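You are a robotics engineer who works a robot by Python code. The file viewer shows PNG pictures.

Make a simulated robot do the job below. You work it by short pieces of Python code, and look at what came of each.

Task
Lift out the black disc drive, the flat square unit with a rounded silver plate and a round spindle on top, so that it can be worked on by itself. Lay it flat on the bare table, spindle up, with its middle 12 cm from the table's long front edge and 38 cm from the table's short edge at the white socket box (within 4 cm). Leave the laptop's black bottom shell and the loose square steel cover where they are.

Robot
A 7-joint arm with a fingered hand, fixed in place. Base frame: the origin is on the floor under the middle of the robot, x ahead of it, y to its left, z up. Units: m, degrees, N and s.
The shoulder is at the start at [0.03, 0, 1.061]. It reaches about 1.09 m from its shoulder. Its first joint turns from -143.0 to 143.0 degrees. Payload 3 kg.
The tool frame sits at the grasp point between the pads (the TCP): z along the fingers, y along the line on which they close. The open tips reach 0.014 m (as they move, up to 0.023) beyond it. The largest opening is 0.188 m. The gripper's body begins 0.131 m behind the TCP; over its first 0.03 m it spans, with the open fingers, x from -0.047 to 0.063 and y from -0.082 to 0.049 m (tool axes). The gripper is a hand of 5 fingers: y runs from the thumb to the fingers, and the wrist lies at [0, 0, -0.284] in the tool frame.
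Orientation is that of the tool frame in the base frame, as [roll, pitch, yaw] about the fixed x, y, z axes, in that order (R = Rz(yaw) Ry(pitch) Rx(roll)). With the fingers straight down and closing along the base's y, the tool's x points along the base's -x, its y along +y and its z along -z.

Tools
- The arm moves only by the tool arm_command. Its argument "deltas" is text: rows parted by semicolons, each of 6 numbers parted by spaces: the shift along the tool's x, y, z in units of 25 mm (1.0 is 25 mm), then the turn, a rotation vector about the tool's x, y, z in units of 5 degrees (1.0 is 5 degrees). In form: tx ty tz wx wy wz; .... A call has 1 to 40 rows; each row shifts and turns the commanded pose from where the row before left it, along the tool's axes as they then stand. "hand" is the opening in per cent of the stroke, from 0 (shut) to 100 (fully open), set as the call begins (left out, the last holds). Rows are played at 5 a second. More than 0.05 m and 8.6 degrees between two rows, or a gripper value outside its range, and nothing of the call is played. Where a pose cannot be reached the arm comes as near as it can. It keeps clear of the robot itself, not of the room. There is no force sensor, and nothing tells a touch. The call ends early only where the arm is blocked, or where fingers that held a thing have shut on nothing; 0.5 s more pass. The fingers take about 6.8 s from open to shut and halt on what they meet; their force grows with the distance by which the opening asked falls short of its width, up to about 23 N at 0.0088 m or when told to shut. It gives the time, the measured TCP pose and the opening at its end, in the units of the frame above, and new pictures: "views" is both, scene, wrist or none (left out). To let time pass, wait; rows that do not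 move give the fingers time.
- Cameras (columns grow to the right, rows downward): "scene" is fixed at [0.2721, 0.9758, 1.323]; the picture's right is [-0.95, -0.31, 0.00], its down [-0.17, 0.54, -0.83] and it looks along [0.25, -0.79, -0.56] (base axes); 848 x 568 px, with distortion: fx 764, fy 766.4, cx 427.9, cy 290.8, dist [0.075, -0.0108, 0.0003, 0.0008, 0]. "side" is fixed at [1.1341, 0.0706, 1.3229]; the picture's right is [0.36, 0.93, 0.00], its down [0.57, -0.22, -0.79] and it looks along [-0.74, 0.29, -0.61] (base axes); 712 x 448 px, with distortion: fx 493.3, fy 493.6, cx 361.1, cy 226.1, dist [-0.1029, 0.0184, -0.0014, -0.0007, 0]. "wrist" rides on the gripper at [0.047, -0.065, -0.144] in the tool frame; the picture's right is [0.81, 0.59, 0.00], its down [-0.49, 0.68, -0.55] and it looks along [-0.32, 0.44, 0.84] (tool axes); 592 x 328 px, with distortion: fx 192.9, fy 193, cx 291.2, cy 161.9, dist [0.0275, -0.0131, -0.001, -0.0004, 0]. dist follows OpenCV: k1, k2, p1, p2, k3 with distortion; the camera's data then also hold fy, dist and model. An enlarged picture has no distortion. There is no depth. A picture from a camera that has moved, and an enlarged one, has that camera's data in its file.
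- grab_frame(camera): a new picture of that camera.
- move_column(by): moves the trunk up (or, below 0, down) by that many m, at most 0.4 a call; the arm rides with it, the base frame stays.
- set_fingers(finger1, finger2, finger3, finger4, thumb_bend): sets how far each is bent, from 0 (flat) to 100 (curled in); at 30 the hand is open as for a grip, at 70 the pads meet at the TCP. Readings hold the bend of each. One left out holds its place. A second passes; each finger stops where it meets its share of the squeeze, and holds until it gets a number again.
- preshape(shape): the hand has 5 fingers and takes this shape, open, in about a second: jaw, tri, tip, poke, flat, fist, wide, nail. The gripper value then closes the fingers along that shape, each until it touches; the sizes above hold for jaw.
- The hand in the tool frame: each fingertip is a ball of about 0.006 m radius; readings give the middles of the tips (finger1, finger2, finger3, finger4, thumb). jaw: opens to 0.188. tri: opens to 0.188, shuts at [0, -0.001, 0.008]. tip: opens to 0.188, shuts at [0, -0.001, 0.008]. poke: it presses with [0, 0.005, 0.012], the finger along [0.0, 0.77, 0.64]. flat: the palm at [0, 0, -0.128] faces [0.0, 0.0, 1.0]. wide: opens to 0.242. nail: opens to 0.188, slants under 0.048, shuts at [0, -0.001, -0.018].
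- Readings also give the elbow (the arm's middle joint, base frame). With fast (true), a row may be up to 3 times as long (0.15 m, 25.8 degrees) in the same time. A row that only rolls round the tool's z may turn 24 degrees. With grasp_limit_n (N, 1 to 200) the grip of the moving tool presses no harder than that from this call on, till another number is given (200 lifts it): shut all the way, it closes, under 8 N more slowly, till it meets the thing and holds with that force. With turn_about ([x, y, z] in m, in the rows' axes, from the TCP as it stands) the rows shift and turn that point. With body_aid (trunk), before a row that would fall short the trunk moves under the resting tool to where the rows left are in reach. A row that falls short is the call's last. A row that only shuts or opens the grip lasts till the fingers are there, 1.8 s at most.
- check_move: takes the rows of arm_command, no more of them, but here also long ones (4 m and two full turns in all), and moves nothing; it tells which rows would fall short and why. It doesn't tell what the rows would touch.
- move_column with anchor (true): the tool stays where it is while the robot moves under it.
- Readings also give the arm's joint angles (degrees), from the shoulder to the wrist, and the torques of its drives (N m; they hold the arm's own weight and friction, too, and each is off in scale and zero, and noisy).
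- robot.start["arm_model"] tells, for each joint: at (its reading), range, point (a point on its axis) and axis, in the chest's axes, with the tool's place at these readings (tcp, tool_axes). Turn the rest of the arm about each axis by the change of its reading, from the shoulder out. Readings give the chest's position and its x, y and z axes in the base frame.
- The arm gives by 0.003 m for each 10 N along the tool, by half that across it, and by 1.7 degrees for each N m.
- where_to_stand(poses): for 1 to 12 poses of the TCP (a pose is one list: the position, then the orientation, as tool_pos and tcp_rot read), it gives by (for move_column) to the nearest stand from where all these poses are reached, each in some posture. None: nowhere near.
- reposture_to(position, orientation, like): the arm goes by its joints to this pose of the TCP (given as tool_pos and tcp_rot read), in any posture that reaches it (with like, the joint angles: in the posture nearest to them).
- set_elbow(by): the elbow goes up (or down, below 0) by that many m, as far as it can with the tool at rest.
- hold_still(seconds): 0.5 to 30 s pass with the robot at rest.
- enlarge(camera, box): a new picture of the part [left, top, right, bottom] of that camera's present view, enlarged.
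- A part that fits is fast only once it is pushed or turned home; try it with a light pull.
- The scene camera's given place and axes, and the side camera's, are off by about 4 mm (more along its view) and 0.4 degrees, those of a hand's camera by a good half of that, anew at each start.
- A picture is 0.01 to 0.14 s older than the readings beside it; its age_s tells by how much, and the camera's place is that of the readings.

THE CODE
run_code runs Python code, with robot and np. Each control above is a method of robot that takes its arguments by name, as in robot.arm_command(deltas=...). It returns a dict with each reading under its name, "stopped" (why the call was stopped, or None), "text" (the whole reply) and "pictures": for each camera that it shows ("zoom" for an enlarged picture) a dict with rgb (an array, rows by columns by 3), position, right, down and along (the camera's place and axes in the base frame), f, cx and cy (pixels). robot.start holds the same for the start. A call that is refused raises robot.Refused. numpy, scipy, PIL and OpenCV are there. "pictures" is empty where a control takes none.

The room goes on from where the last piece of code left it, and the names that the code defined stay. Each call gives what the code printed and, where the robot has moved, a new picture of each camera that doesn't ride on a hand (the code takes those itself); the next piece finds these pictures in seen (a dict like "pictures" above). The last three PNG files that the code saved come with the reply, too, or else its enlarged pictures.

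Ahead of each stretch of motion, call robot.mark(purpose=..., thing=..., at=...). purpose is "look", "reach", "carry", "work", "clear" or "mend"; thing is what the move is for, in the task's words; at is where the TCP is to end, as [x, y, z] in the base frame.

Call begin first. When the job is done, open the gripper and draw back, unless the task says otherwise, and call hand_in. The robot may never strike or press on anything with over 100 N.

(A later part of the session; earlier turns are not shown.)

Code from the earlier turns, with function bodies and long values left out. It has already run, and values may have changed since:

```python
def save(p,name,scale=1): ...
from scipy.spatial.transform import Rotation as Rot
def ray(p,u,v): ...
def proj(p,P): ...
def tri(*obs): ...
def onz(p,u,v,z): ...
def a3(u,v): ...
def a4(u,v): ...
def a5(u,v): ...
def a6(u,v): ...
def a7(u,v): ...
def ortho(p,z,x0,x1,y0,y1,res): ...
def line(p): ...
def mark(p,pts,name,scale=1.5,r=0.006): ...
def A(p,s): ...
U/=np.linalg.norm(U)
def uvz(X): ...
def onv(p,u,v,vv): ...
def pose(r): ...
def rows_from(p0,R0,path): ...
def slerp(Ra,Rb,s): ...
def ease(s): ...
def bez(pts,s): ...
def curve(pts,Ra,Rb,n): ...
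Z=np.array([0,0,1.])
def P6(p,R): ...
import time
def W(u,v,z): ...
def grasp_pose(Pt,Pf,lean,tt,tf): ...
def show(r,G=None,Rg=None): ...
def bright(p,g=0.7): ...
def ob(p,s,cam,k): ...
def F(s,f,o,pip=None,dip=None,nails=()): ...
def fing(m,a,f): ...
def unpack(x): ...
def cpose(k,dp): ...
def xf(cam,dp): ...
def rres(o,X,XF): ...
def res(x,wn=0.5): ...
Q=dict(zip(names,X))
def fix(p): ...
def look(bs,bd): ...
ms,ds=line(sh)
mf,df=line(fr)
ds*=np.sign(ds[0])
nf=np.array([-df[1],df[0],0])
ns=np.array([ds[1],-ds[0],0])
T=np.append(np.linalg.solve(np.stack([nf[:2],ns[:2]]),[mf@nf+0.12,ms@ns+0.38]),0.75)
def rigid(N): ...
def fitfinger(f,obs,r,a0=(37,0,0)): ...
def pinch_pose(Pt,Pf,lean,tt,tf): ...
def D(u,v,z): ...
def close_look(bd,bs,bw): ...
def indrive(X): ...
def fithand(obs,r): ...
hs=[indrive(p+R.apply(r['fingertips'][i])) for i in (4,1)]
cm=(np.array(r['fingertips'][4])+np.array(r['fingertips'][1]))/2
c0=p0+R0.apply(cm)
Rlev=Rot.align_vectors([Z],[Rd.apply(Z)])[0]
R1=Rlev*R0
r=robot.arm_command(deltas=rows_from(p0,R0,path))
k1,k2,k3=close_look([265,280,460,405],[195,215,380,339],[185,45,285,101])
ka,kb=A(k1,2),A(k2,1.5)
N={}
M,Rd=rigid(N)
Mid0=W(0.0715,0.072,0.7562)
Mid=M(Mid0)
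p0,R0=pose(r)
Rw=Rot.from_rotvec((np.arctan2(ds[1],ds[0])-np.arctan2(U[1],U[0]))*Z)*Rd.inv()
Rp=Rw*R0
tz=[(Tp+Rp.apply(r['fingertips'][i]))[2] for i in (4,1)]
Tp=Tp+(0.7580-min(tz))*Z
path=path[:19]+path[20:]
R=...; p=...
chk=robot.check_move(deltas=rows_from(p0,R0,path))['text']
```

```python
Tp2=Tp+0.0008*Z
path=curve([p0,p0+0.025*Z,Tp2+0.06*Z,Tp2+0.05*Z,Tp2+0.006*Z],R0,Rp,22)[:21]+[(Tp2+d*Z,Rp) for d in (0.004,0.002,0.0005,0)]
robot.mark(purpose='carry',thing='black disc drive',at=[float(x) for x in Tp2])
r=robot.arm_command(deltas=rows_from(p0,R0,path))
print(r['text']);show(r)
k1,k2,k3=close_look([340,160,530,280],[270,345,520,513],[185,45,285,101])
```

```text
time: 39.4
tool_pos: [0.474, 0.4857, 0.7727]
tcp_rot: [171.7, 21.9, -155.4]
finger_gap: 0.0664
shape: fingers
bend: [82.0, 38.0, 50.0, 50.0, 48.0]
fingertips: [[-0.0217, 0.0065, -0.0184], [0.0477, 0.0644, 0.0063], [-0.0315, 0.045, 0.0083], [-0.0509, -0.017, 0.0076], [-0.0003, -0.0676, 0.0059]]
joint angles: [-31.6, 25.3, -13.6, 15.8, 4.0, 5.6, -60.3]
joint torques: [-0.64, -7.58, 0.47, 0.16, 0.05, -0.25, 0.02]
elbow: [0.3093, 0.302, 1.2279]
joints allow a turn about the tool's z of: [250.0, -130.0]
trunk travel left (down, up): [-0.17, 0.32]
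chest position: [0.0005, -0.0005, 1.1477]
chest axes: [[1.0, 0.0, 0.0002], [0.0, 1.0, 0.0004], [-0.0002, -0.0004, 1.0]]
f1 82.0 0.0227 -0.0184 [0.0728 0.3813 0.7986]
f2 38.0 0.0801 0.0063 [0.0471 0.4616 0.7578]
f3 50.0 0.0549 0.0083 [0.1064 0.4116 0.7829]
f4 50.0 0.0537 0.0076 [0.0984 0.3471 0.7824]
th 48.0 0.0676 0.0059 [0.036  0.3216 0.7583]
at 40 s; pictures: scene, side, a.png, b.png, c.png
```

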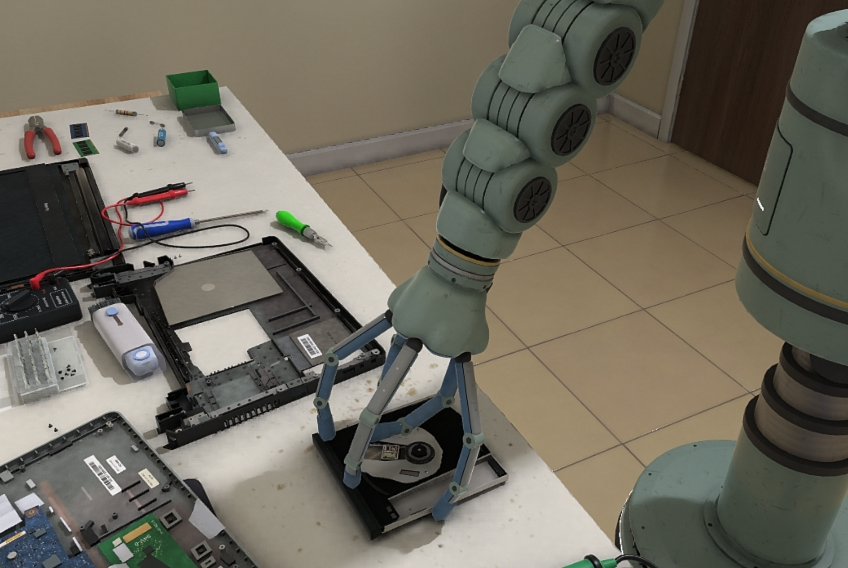

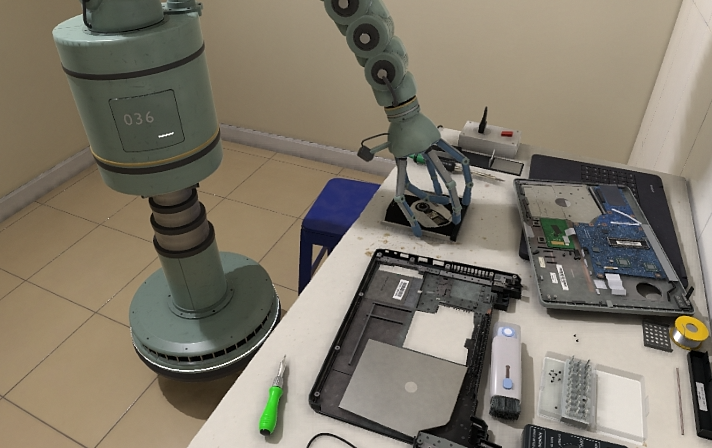

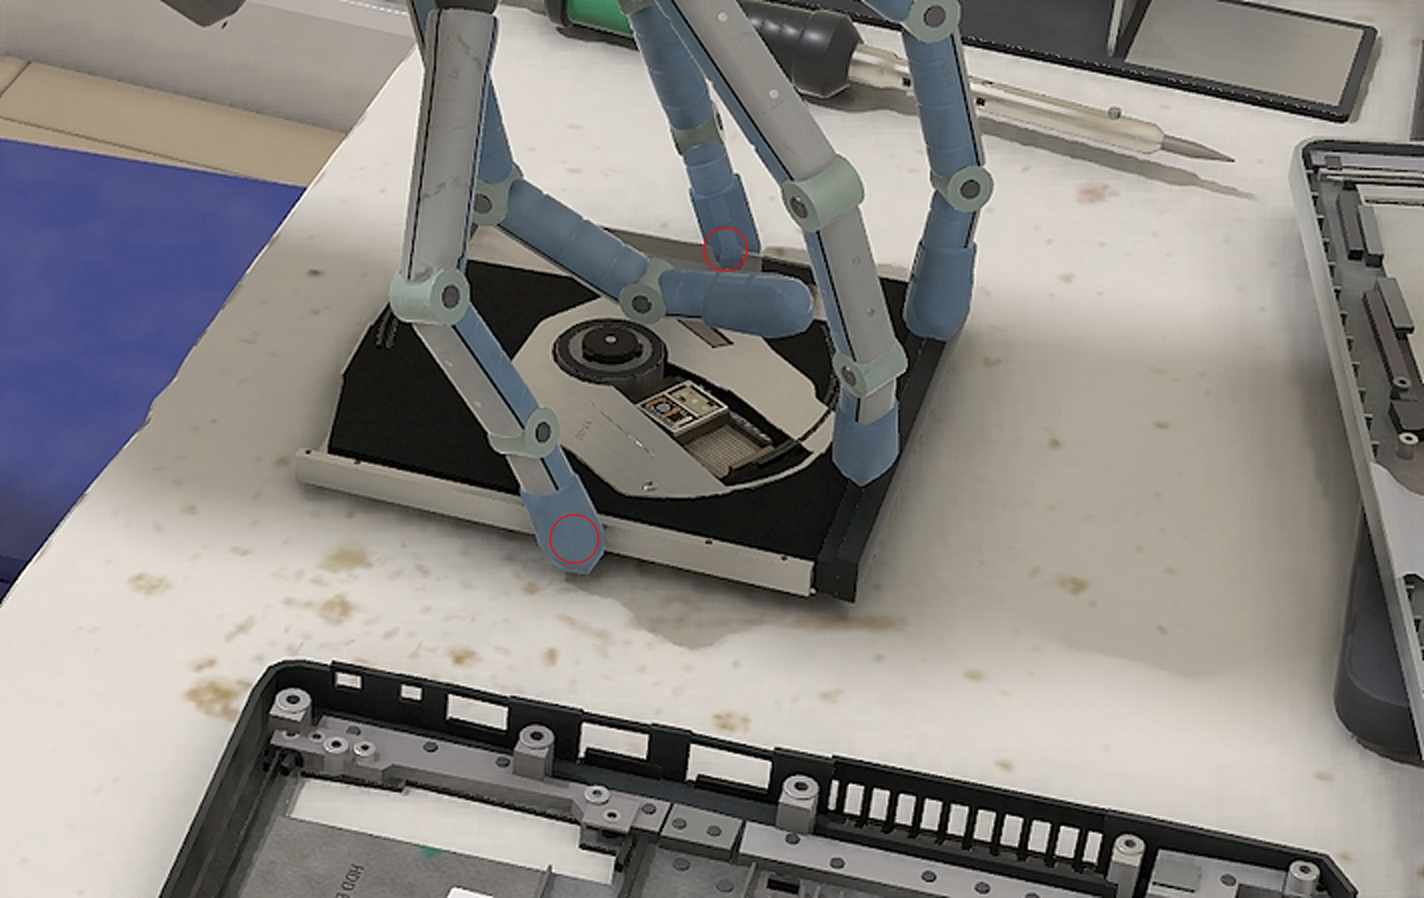

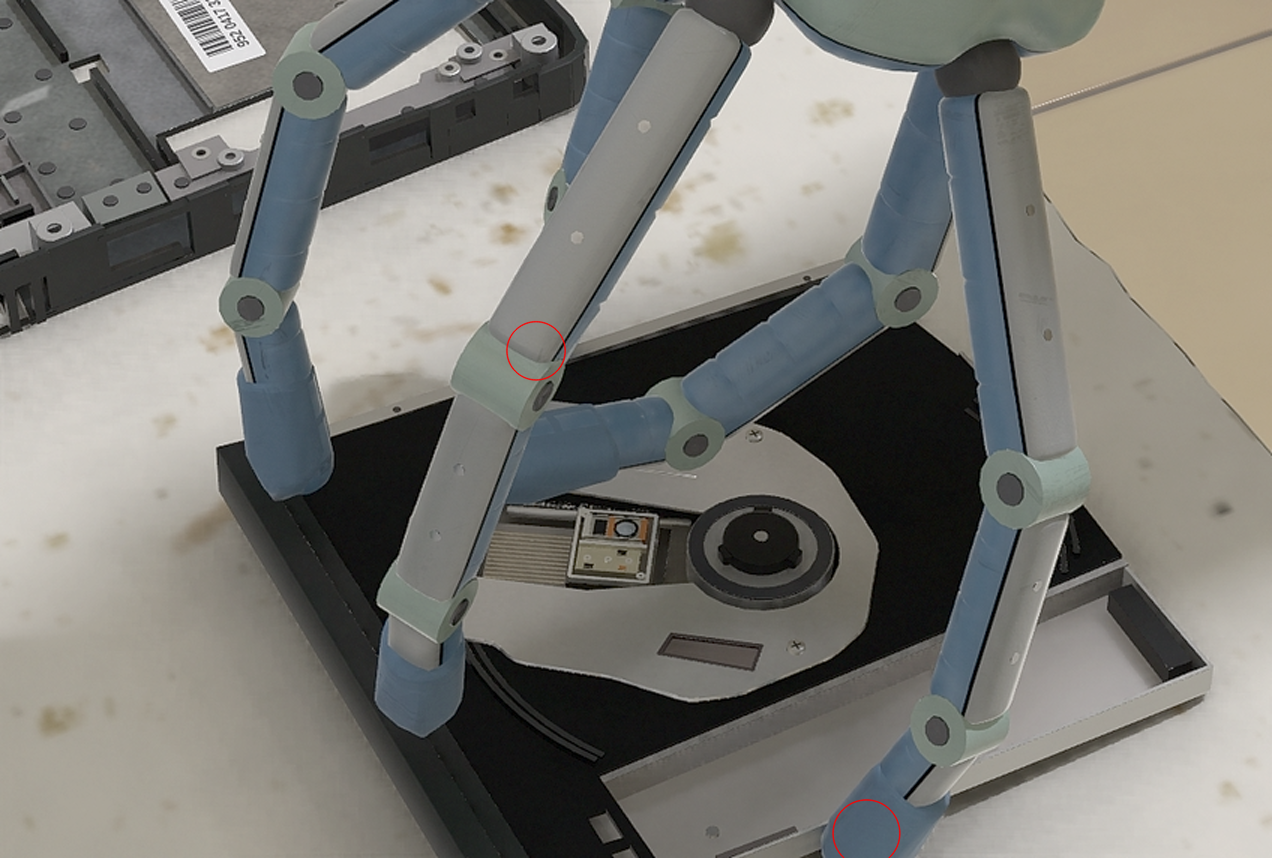

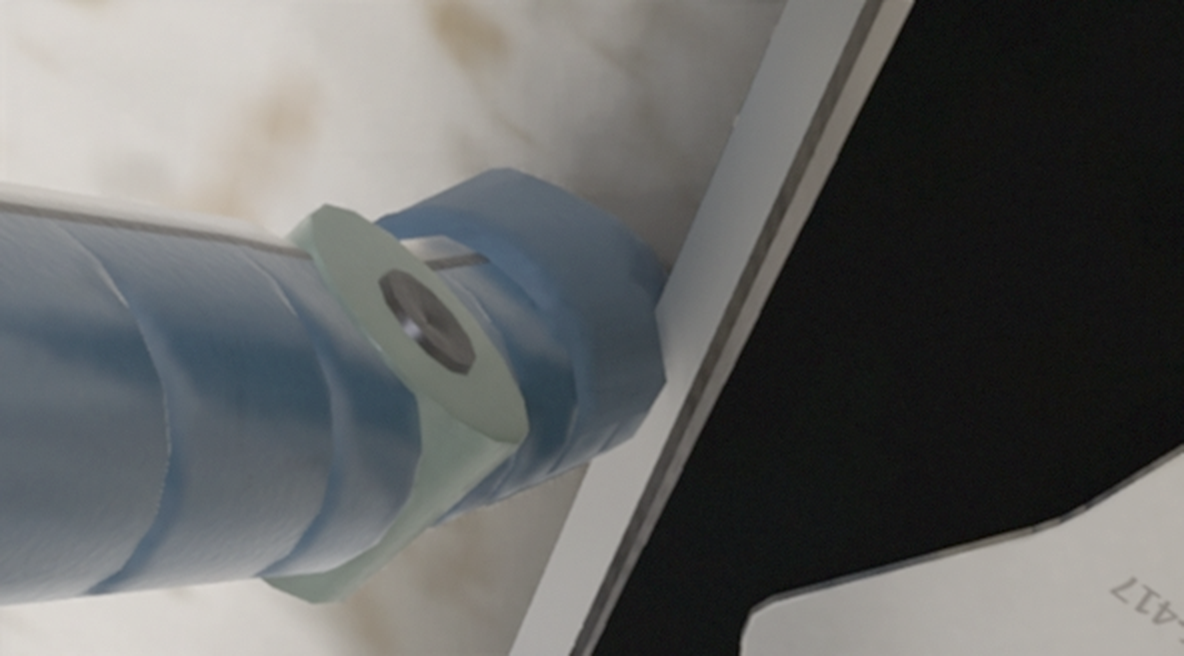

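```python
ka,kb=A(k1,2),A(k2,1.5)
N={}
for k,(a,b) in {'spindle':((611,339),(761,536)),'rh3':((709,542),(397,409)),'rh2':((357,463),(807,278))}.items():
    N[k],e=tri(ka(*a),kb(*b));print(k,N[k],N[k][2]-Q[k][2]+0.7562,round(e[0],4))
M,Rd=rigid(N);Mid=M(Mid0);print(Mid,(Mid-mf)@nf,(Mid-ms)@ns)
p0,R0=pose(r)
End=p0+0.15*Z-0.05*nf
if np.linalg.norm((Mid-T)[:2])<0.015 and Mid[2]<0.755:
    robot.mark(purpose='clear',thing='black disc drive',at=[float(x) for x in End])
    r=robot.set_fingers(finger2=33,thumb_bend=40)
    print(r['text']);show(r)
    time.sleep(0.8)
    k1,k2,k3=close_look([340,160,530,280],[280,380,530,548],[175,35,285,101])
```

```text
spindle [0.4438 0.4702 0.7664] 0.7530129069728787 0.0002
rh3 [0.5254 0.4562 0.7624] 0.7545343863356945 0.0004
rh2 [0.4601 0.3902 0.7589] 0.7511497848777395 0.0005
[0.4535 0.4756 0.7534] 0.1202342704304173 0.37807326975583816
time: 41.0
tool_pos: [0.4748, 0.4847, 0.7741]
tcp_rot: [172.8, 22.2, -155.1]
finger_gap: 0.0875
shape: fingers
bend: [82.0, 29.0, 50.0, 50.0, 37.0]
fingertips: [[-0.0217, 0.0065, -0.0184], [0.0598, 0.0821, 0.0047], [-0.0315, 0.045, 0.0083], [-0.0509, -0.017, 0.0076], [0.0002, -0.0898, 0.0081]]
joint angles: [-32.2, 25.2, -13.6, 15.9, -0.1, 5.7, -56.2]
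joint torques: [-1.44, -6.01, -0.15, 1.56, 0.42, 0.45, 0.04]
elbow: [0.3046, 0.301, 1.227]
trunk travel left (down, up): [-0.17, 0.32]
chest position: [0.0005, -0.0004, 1.1477]
chest axes: [[1.0, 0.0, 0.0002], [0.0, 1.0, 0.0003], [-0.0002, -0.0003, 1.0]]
f1 82.0 0.0227 -0.0184 [0.0726 0.3805 0.8   ]
f2 29.0 0.1016 0.0047 [0.0431 0.4812 0.7567]
f3 50.0 0.0549 0.0083 [0.1062 0.4104 0.7836]
f4 50.0 0.0537 0.0076 [0.098  0.346  0.7844]
th 37.0 0.0898 0.0081 [0.0274 0.2999 0.7562]
at 41 s; pictures: scene, side, a.png, b.png, c.png
```

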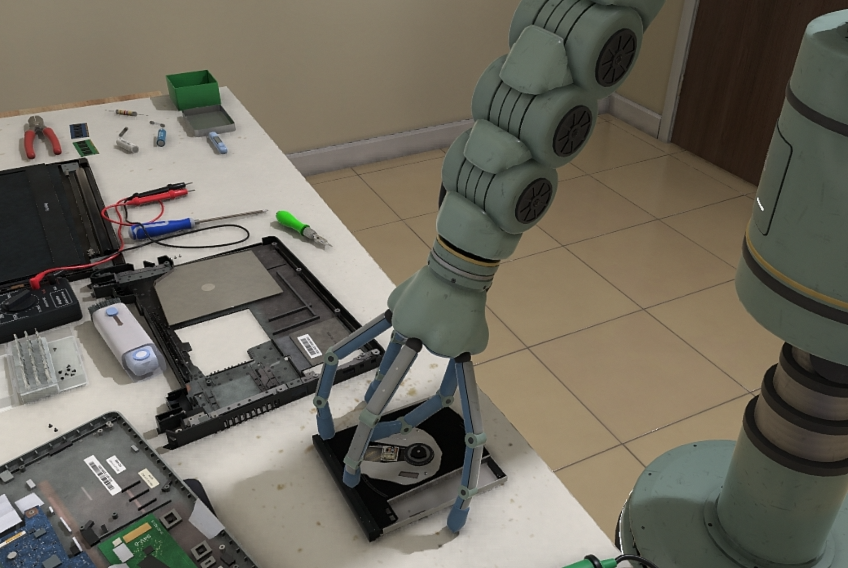

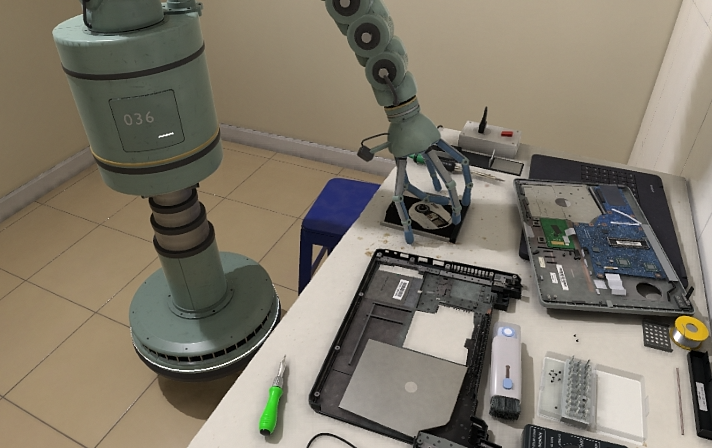

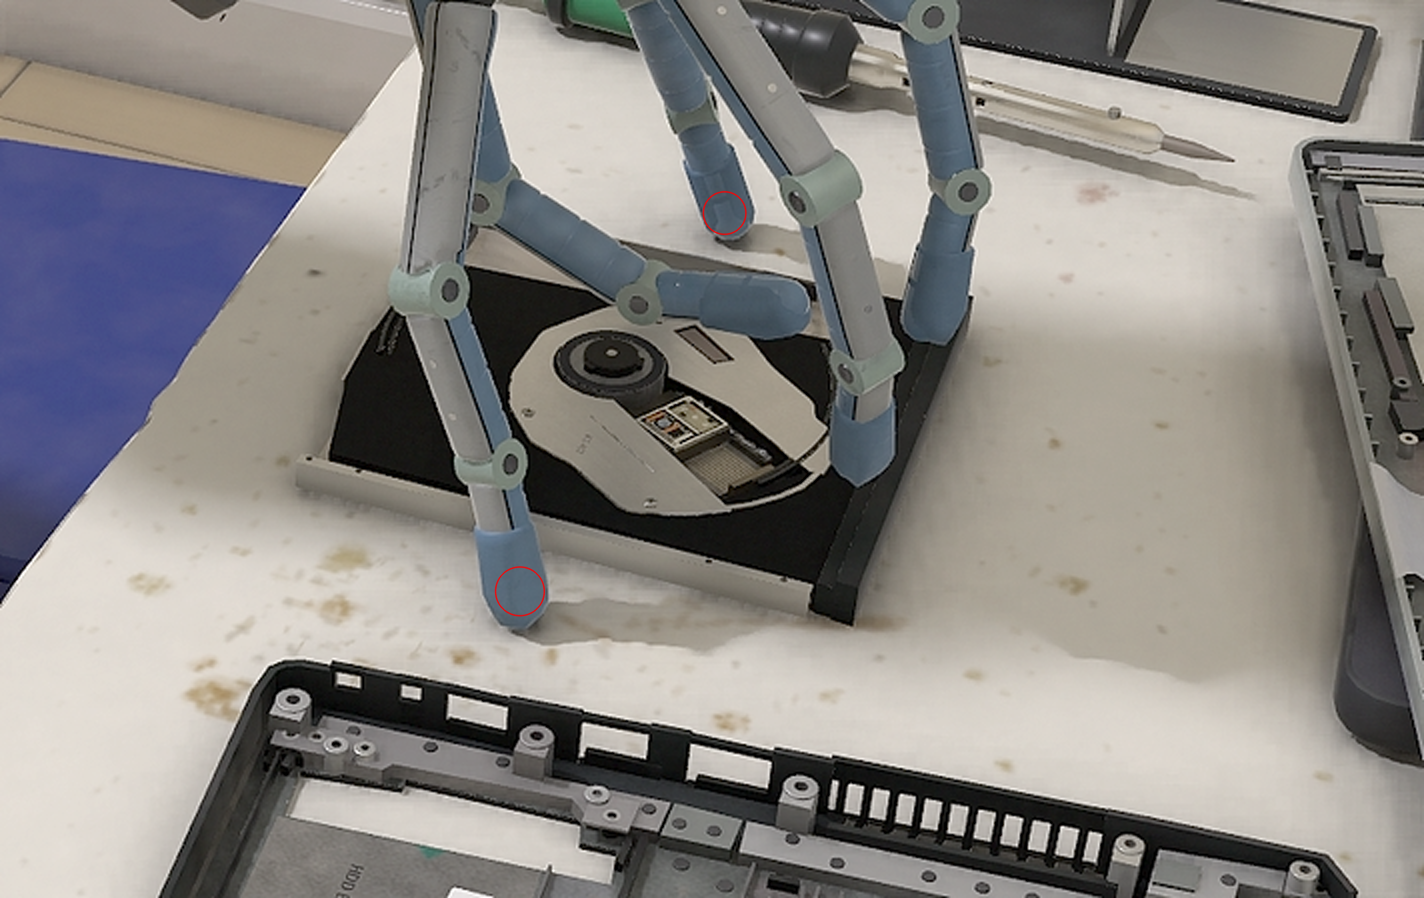

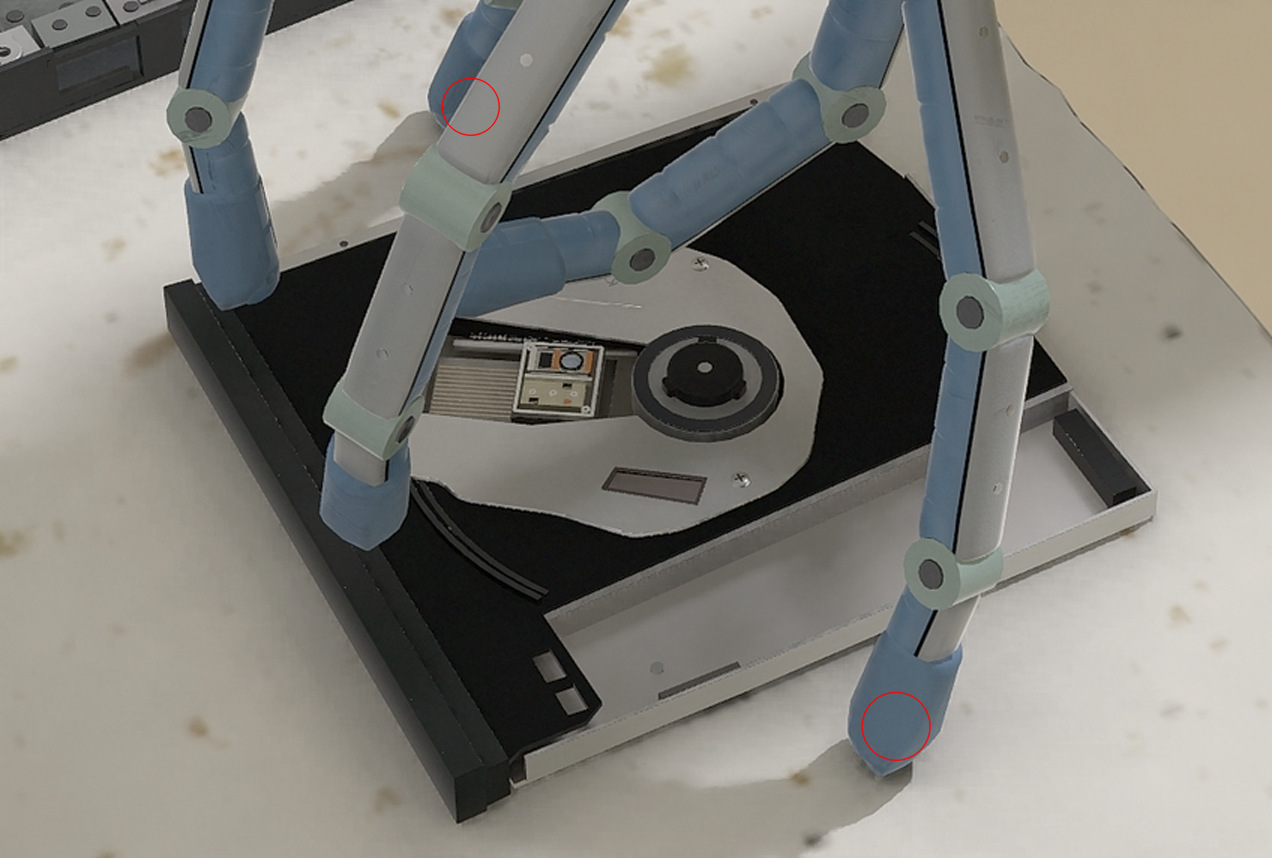

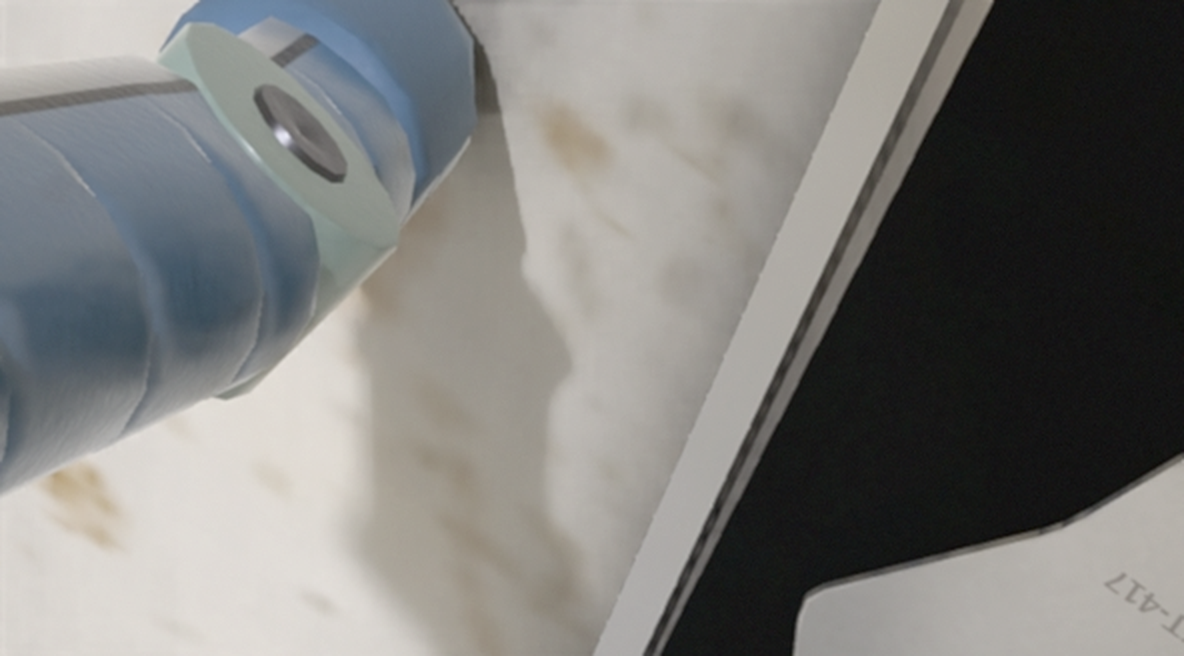

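```python
p0,R0=pose(r)
End=p0+0.15*Z-0.04*nf
path=curve([p0,p0+0.1*Z,End],R0,R0,10)
chk=robot.check_move(deltas=rows_from(p0,R0,path))['text'];print(chk)
if chk.startswith('every row'):
    robot.mark(purpose='clear',thing='black disc drive',at=[float(x) for x in End])
    r=robot.arm_command(deltas=rows_from(p0,R0,path[:4]))
    r=robot.arm_command(deltas=rows_from(*path[3],path[4:]),hand=100)
    print(r['text'])
    time.sleep(2)
    g1,g2,g3=look([280,380,530,548],[340,160,530,280])
    f1=fix(robot.enlarge(camera='scene',box=[150,230,390,390])['pictures']['zoom']);save(f1,'c.png')
```

```text
every row is in reach
fingertips at the last pose, as now bent (base frame): [[0.456, 0.465, 0.948], [0.36, 0.507, 0.906], [0.455, 0.509, 0.933], [0.499, 0.463, 0.933], [0.49, 0.379, 0.904]]
time: 43.9
tool_pos: [0.4488, 0.4574, 0.922]
tcp_rot: [172.4, 22.4, -155.3]
finger_gap: 0.188
shape: jaw
bend: [30.0, 30.0, 30.0, 30.0, 30.0]
fingertips: [[0.0953, -0.0317, 0.0082], [0.059, 0.0812, 0.0083], [-0.0586, 0.0814, 0.0077], [-0.0941, -0.0309, 0.0075], [-0.0003, -0.0999, 0.0082]]
joint angles: [-41.1, 16.2, -8.0, 21.8, 17.2, 6.9, -75.5]
joint torques: [0.3, -15.4, 1.59, -3.88, -0.02, -0.61, 0.01]
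elbow: [0.2576, 0.2765, 1.3644]
joints allow a turn about the tool's z of: [260.0, -120.0]
trunk travel left (down, up): [-0.17, 0.32]
chest position: [0.0008, -0.0001, 1.1477]
chest axes: [[1.0, 0.0, -0.0001], [0.0, 1.0, 0.0], [0.0001, 0.0, 1.0]]
at 44 s; pictures: scene, side, a.png, b.png, c.png
```

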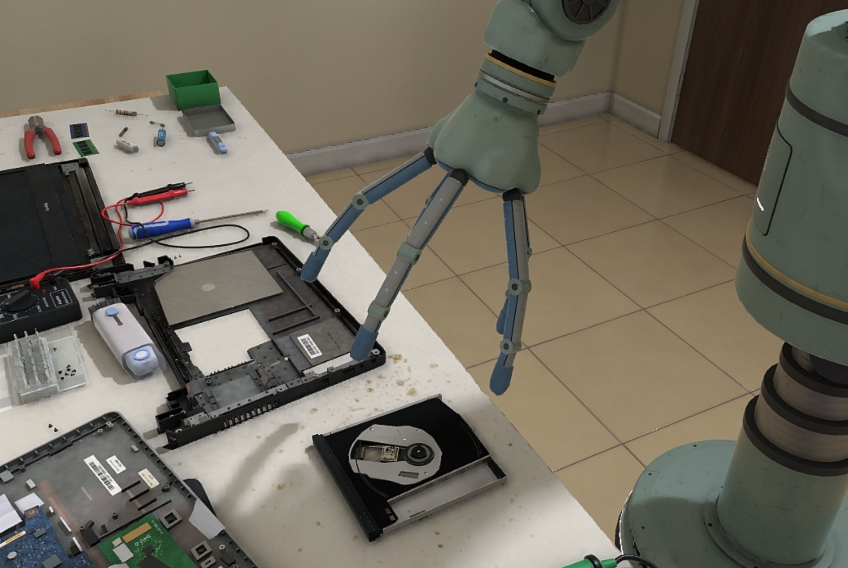

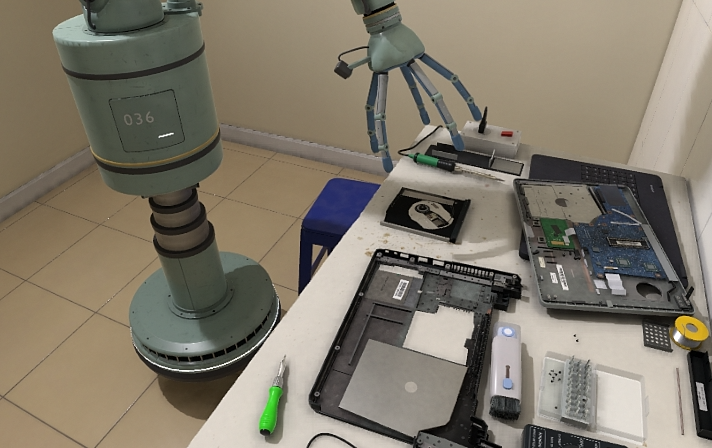

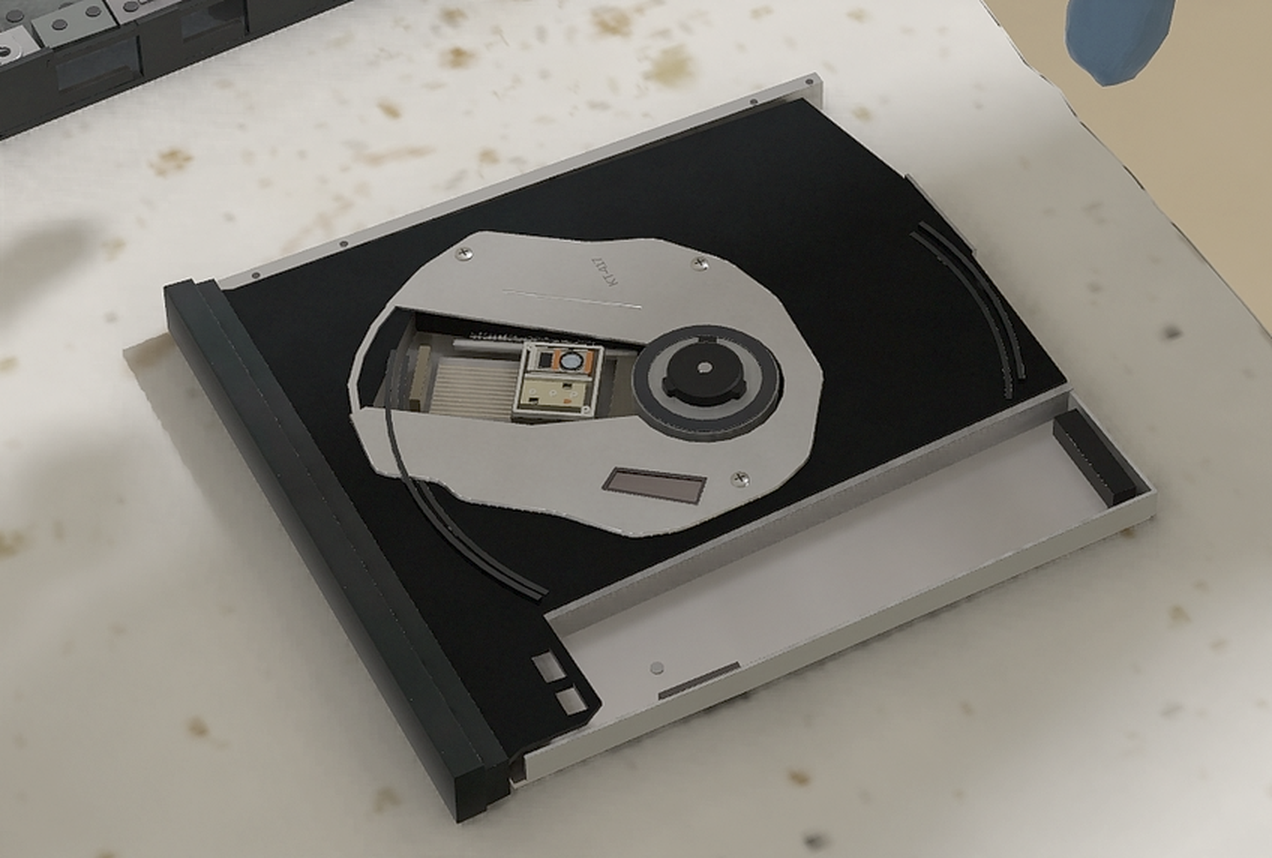

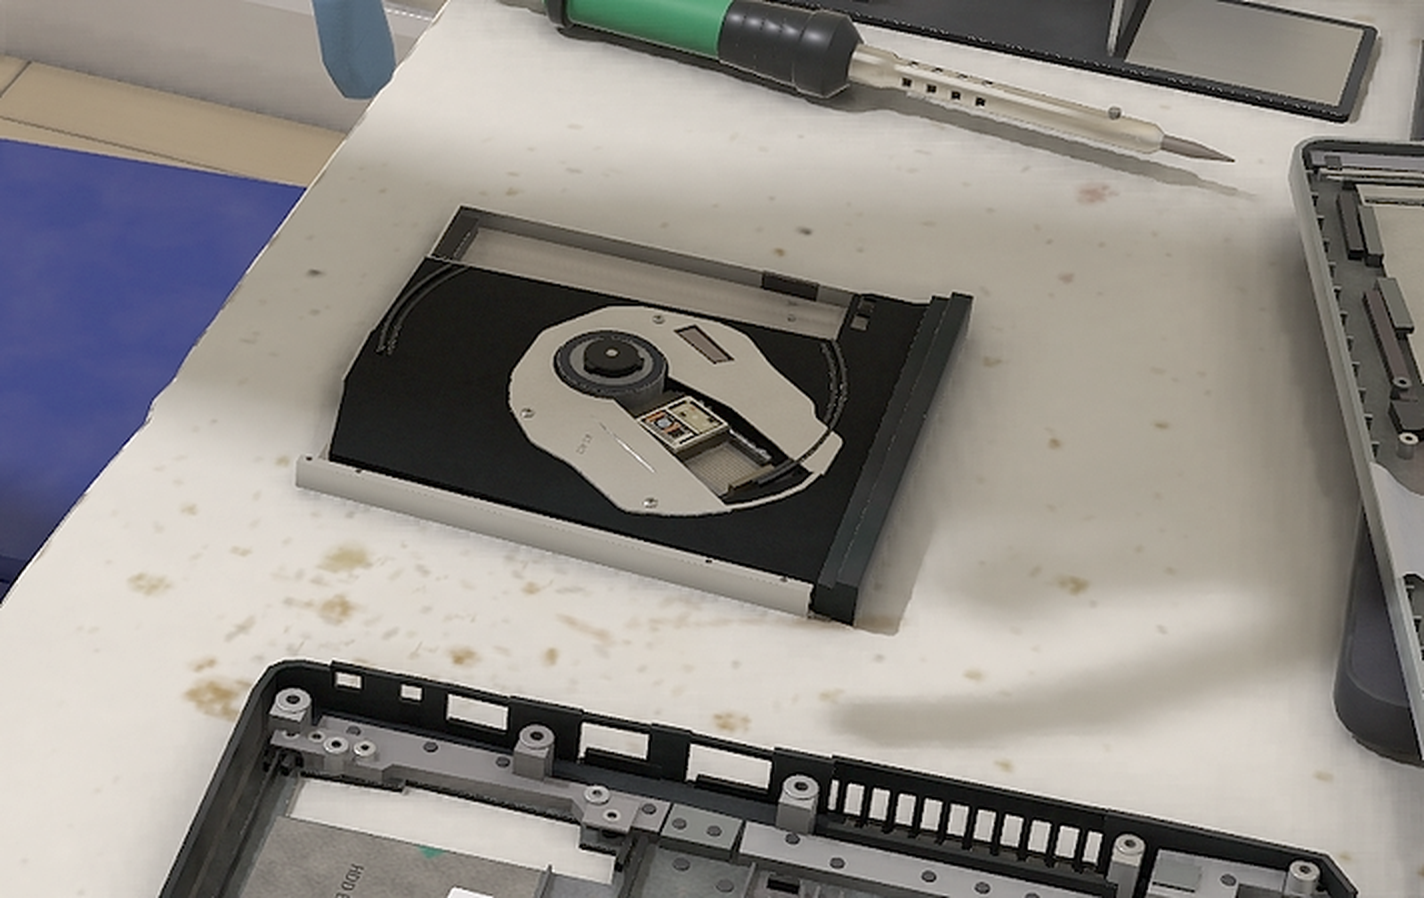

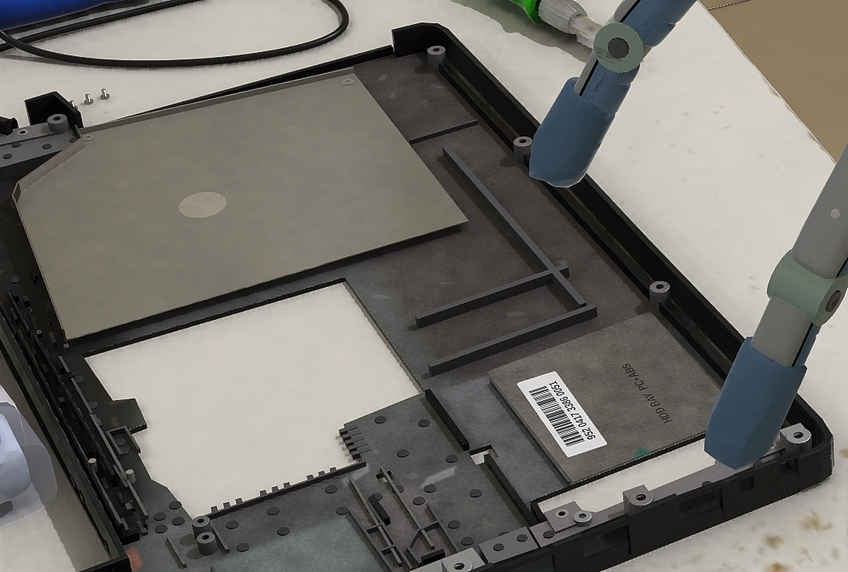

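```python
ga,gb=A(g1,1.5),A(g2,2)
N={}
for k,(a,b) in {'spindle':((705,367),(611,353)),'screw1':((741,479),(659,318)),'screw2':((700,263),(527,412)),'screw3':((464,253),(650,502)),'rh1':((809,82),(309,458)),'rh4':((256,275),(784,578)),'ch_corner':((1156,491),(461,207)),'bez_top_b':((454,777),(972,296))}.items():
    N[k],e=tri(ga(*a),gb(*b))
M,Rd=rigid(N);Mid=M(Mid0)
print('middle',Mid,'front edge',(Mid-mf)@nf,'short edge',(Mid-ms)@ns,'tilt',np.degrees(np.arccos(Rd.apply(Z)[2])))
print('cover',onz(f1,347,82,Q['cover_hole'][2])-Q['cover_hole'],'shell',onz(f1,659,287,Q['boss1'][2])-Q['boss1'])
```

```text
middle [0.4549 0.4747 0.7499] front edge 0.12064071175645921 short edge 0.37969716237196954 tilt 0.24140971047130053
cover [ 0.0007 -0.0007  0.    ] shell [0.0001 0.0005 0.    ]
at 44 s; pictures: none, as the robot has not moved
```

Request:
hand_in()

```text
Handed in.
```

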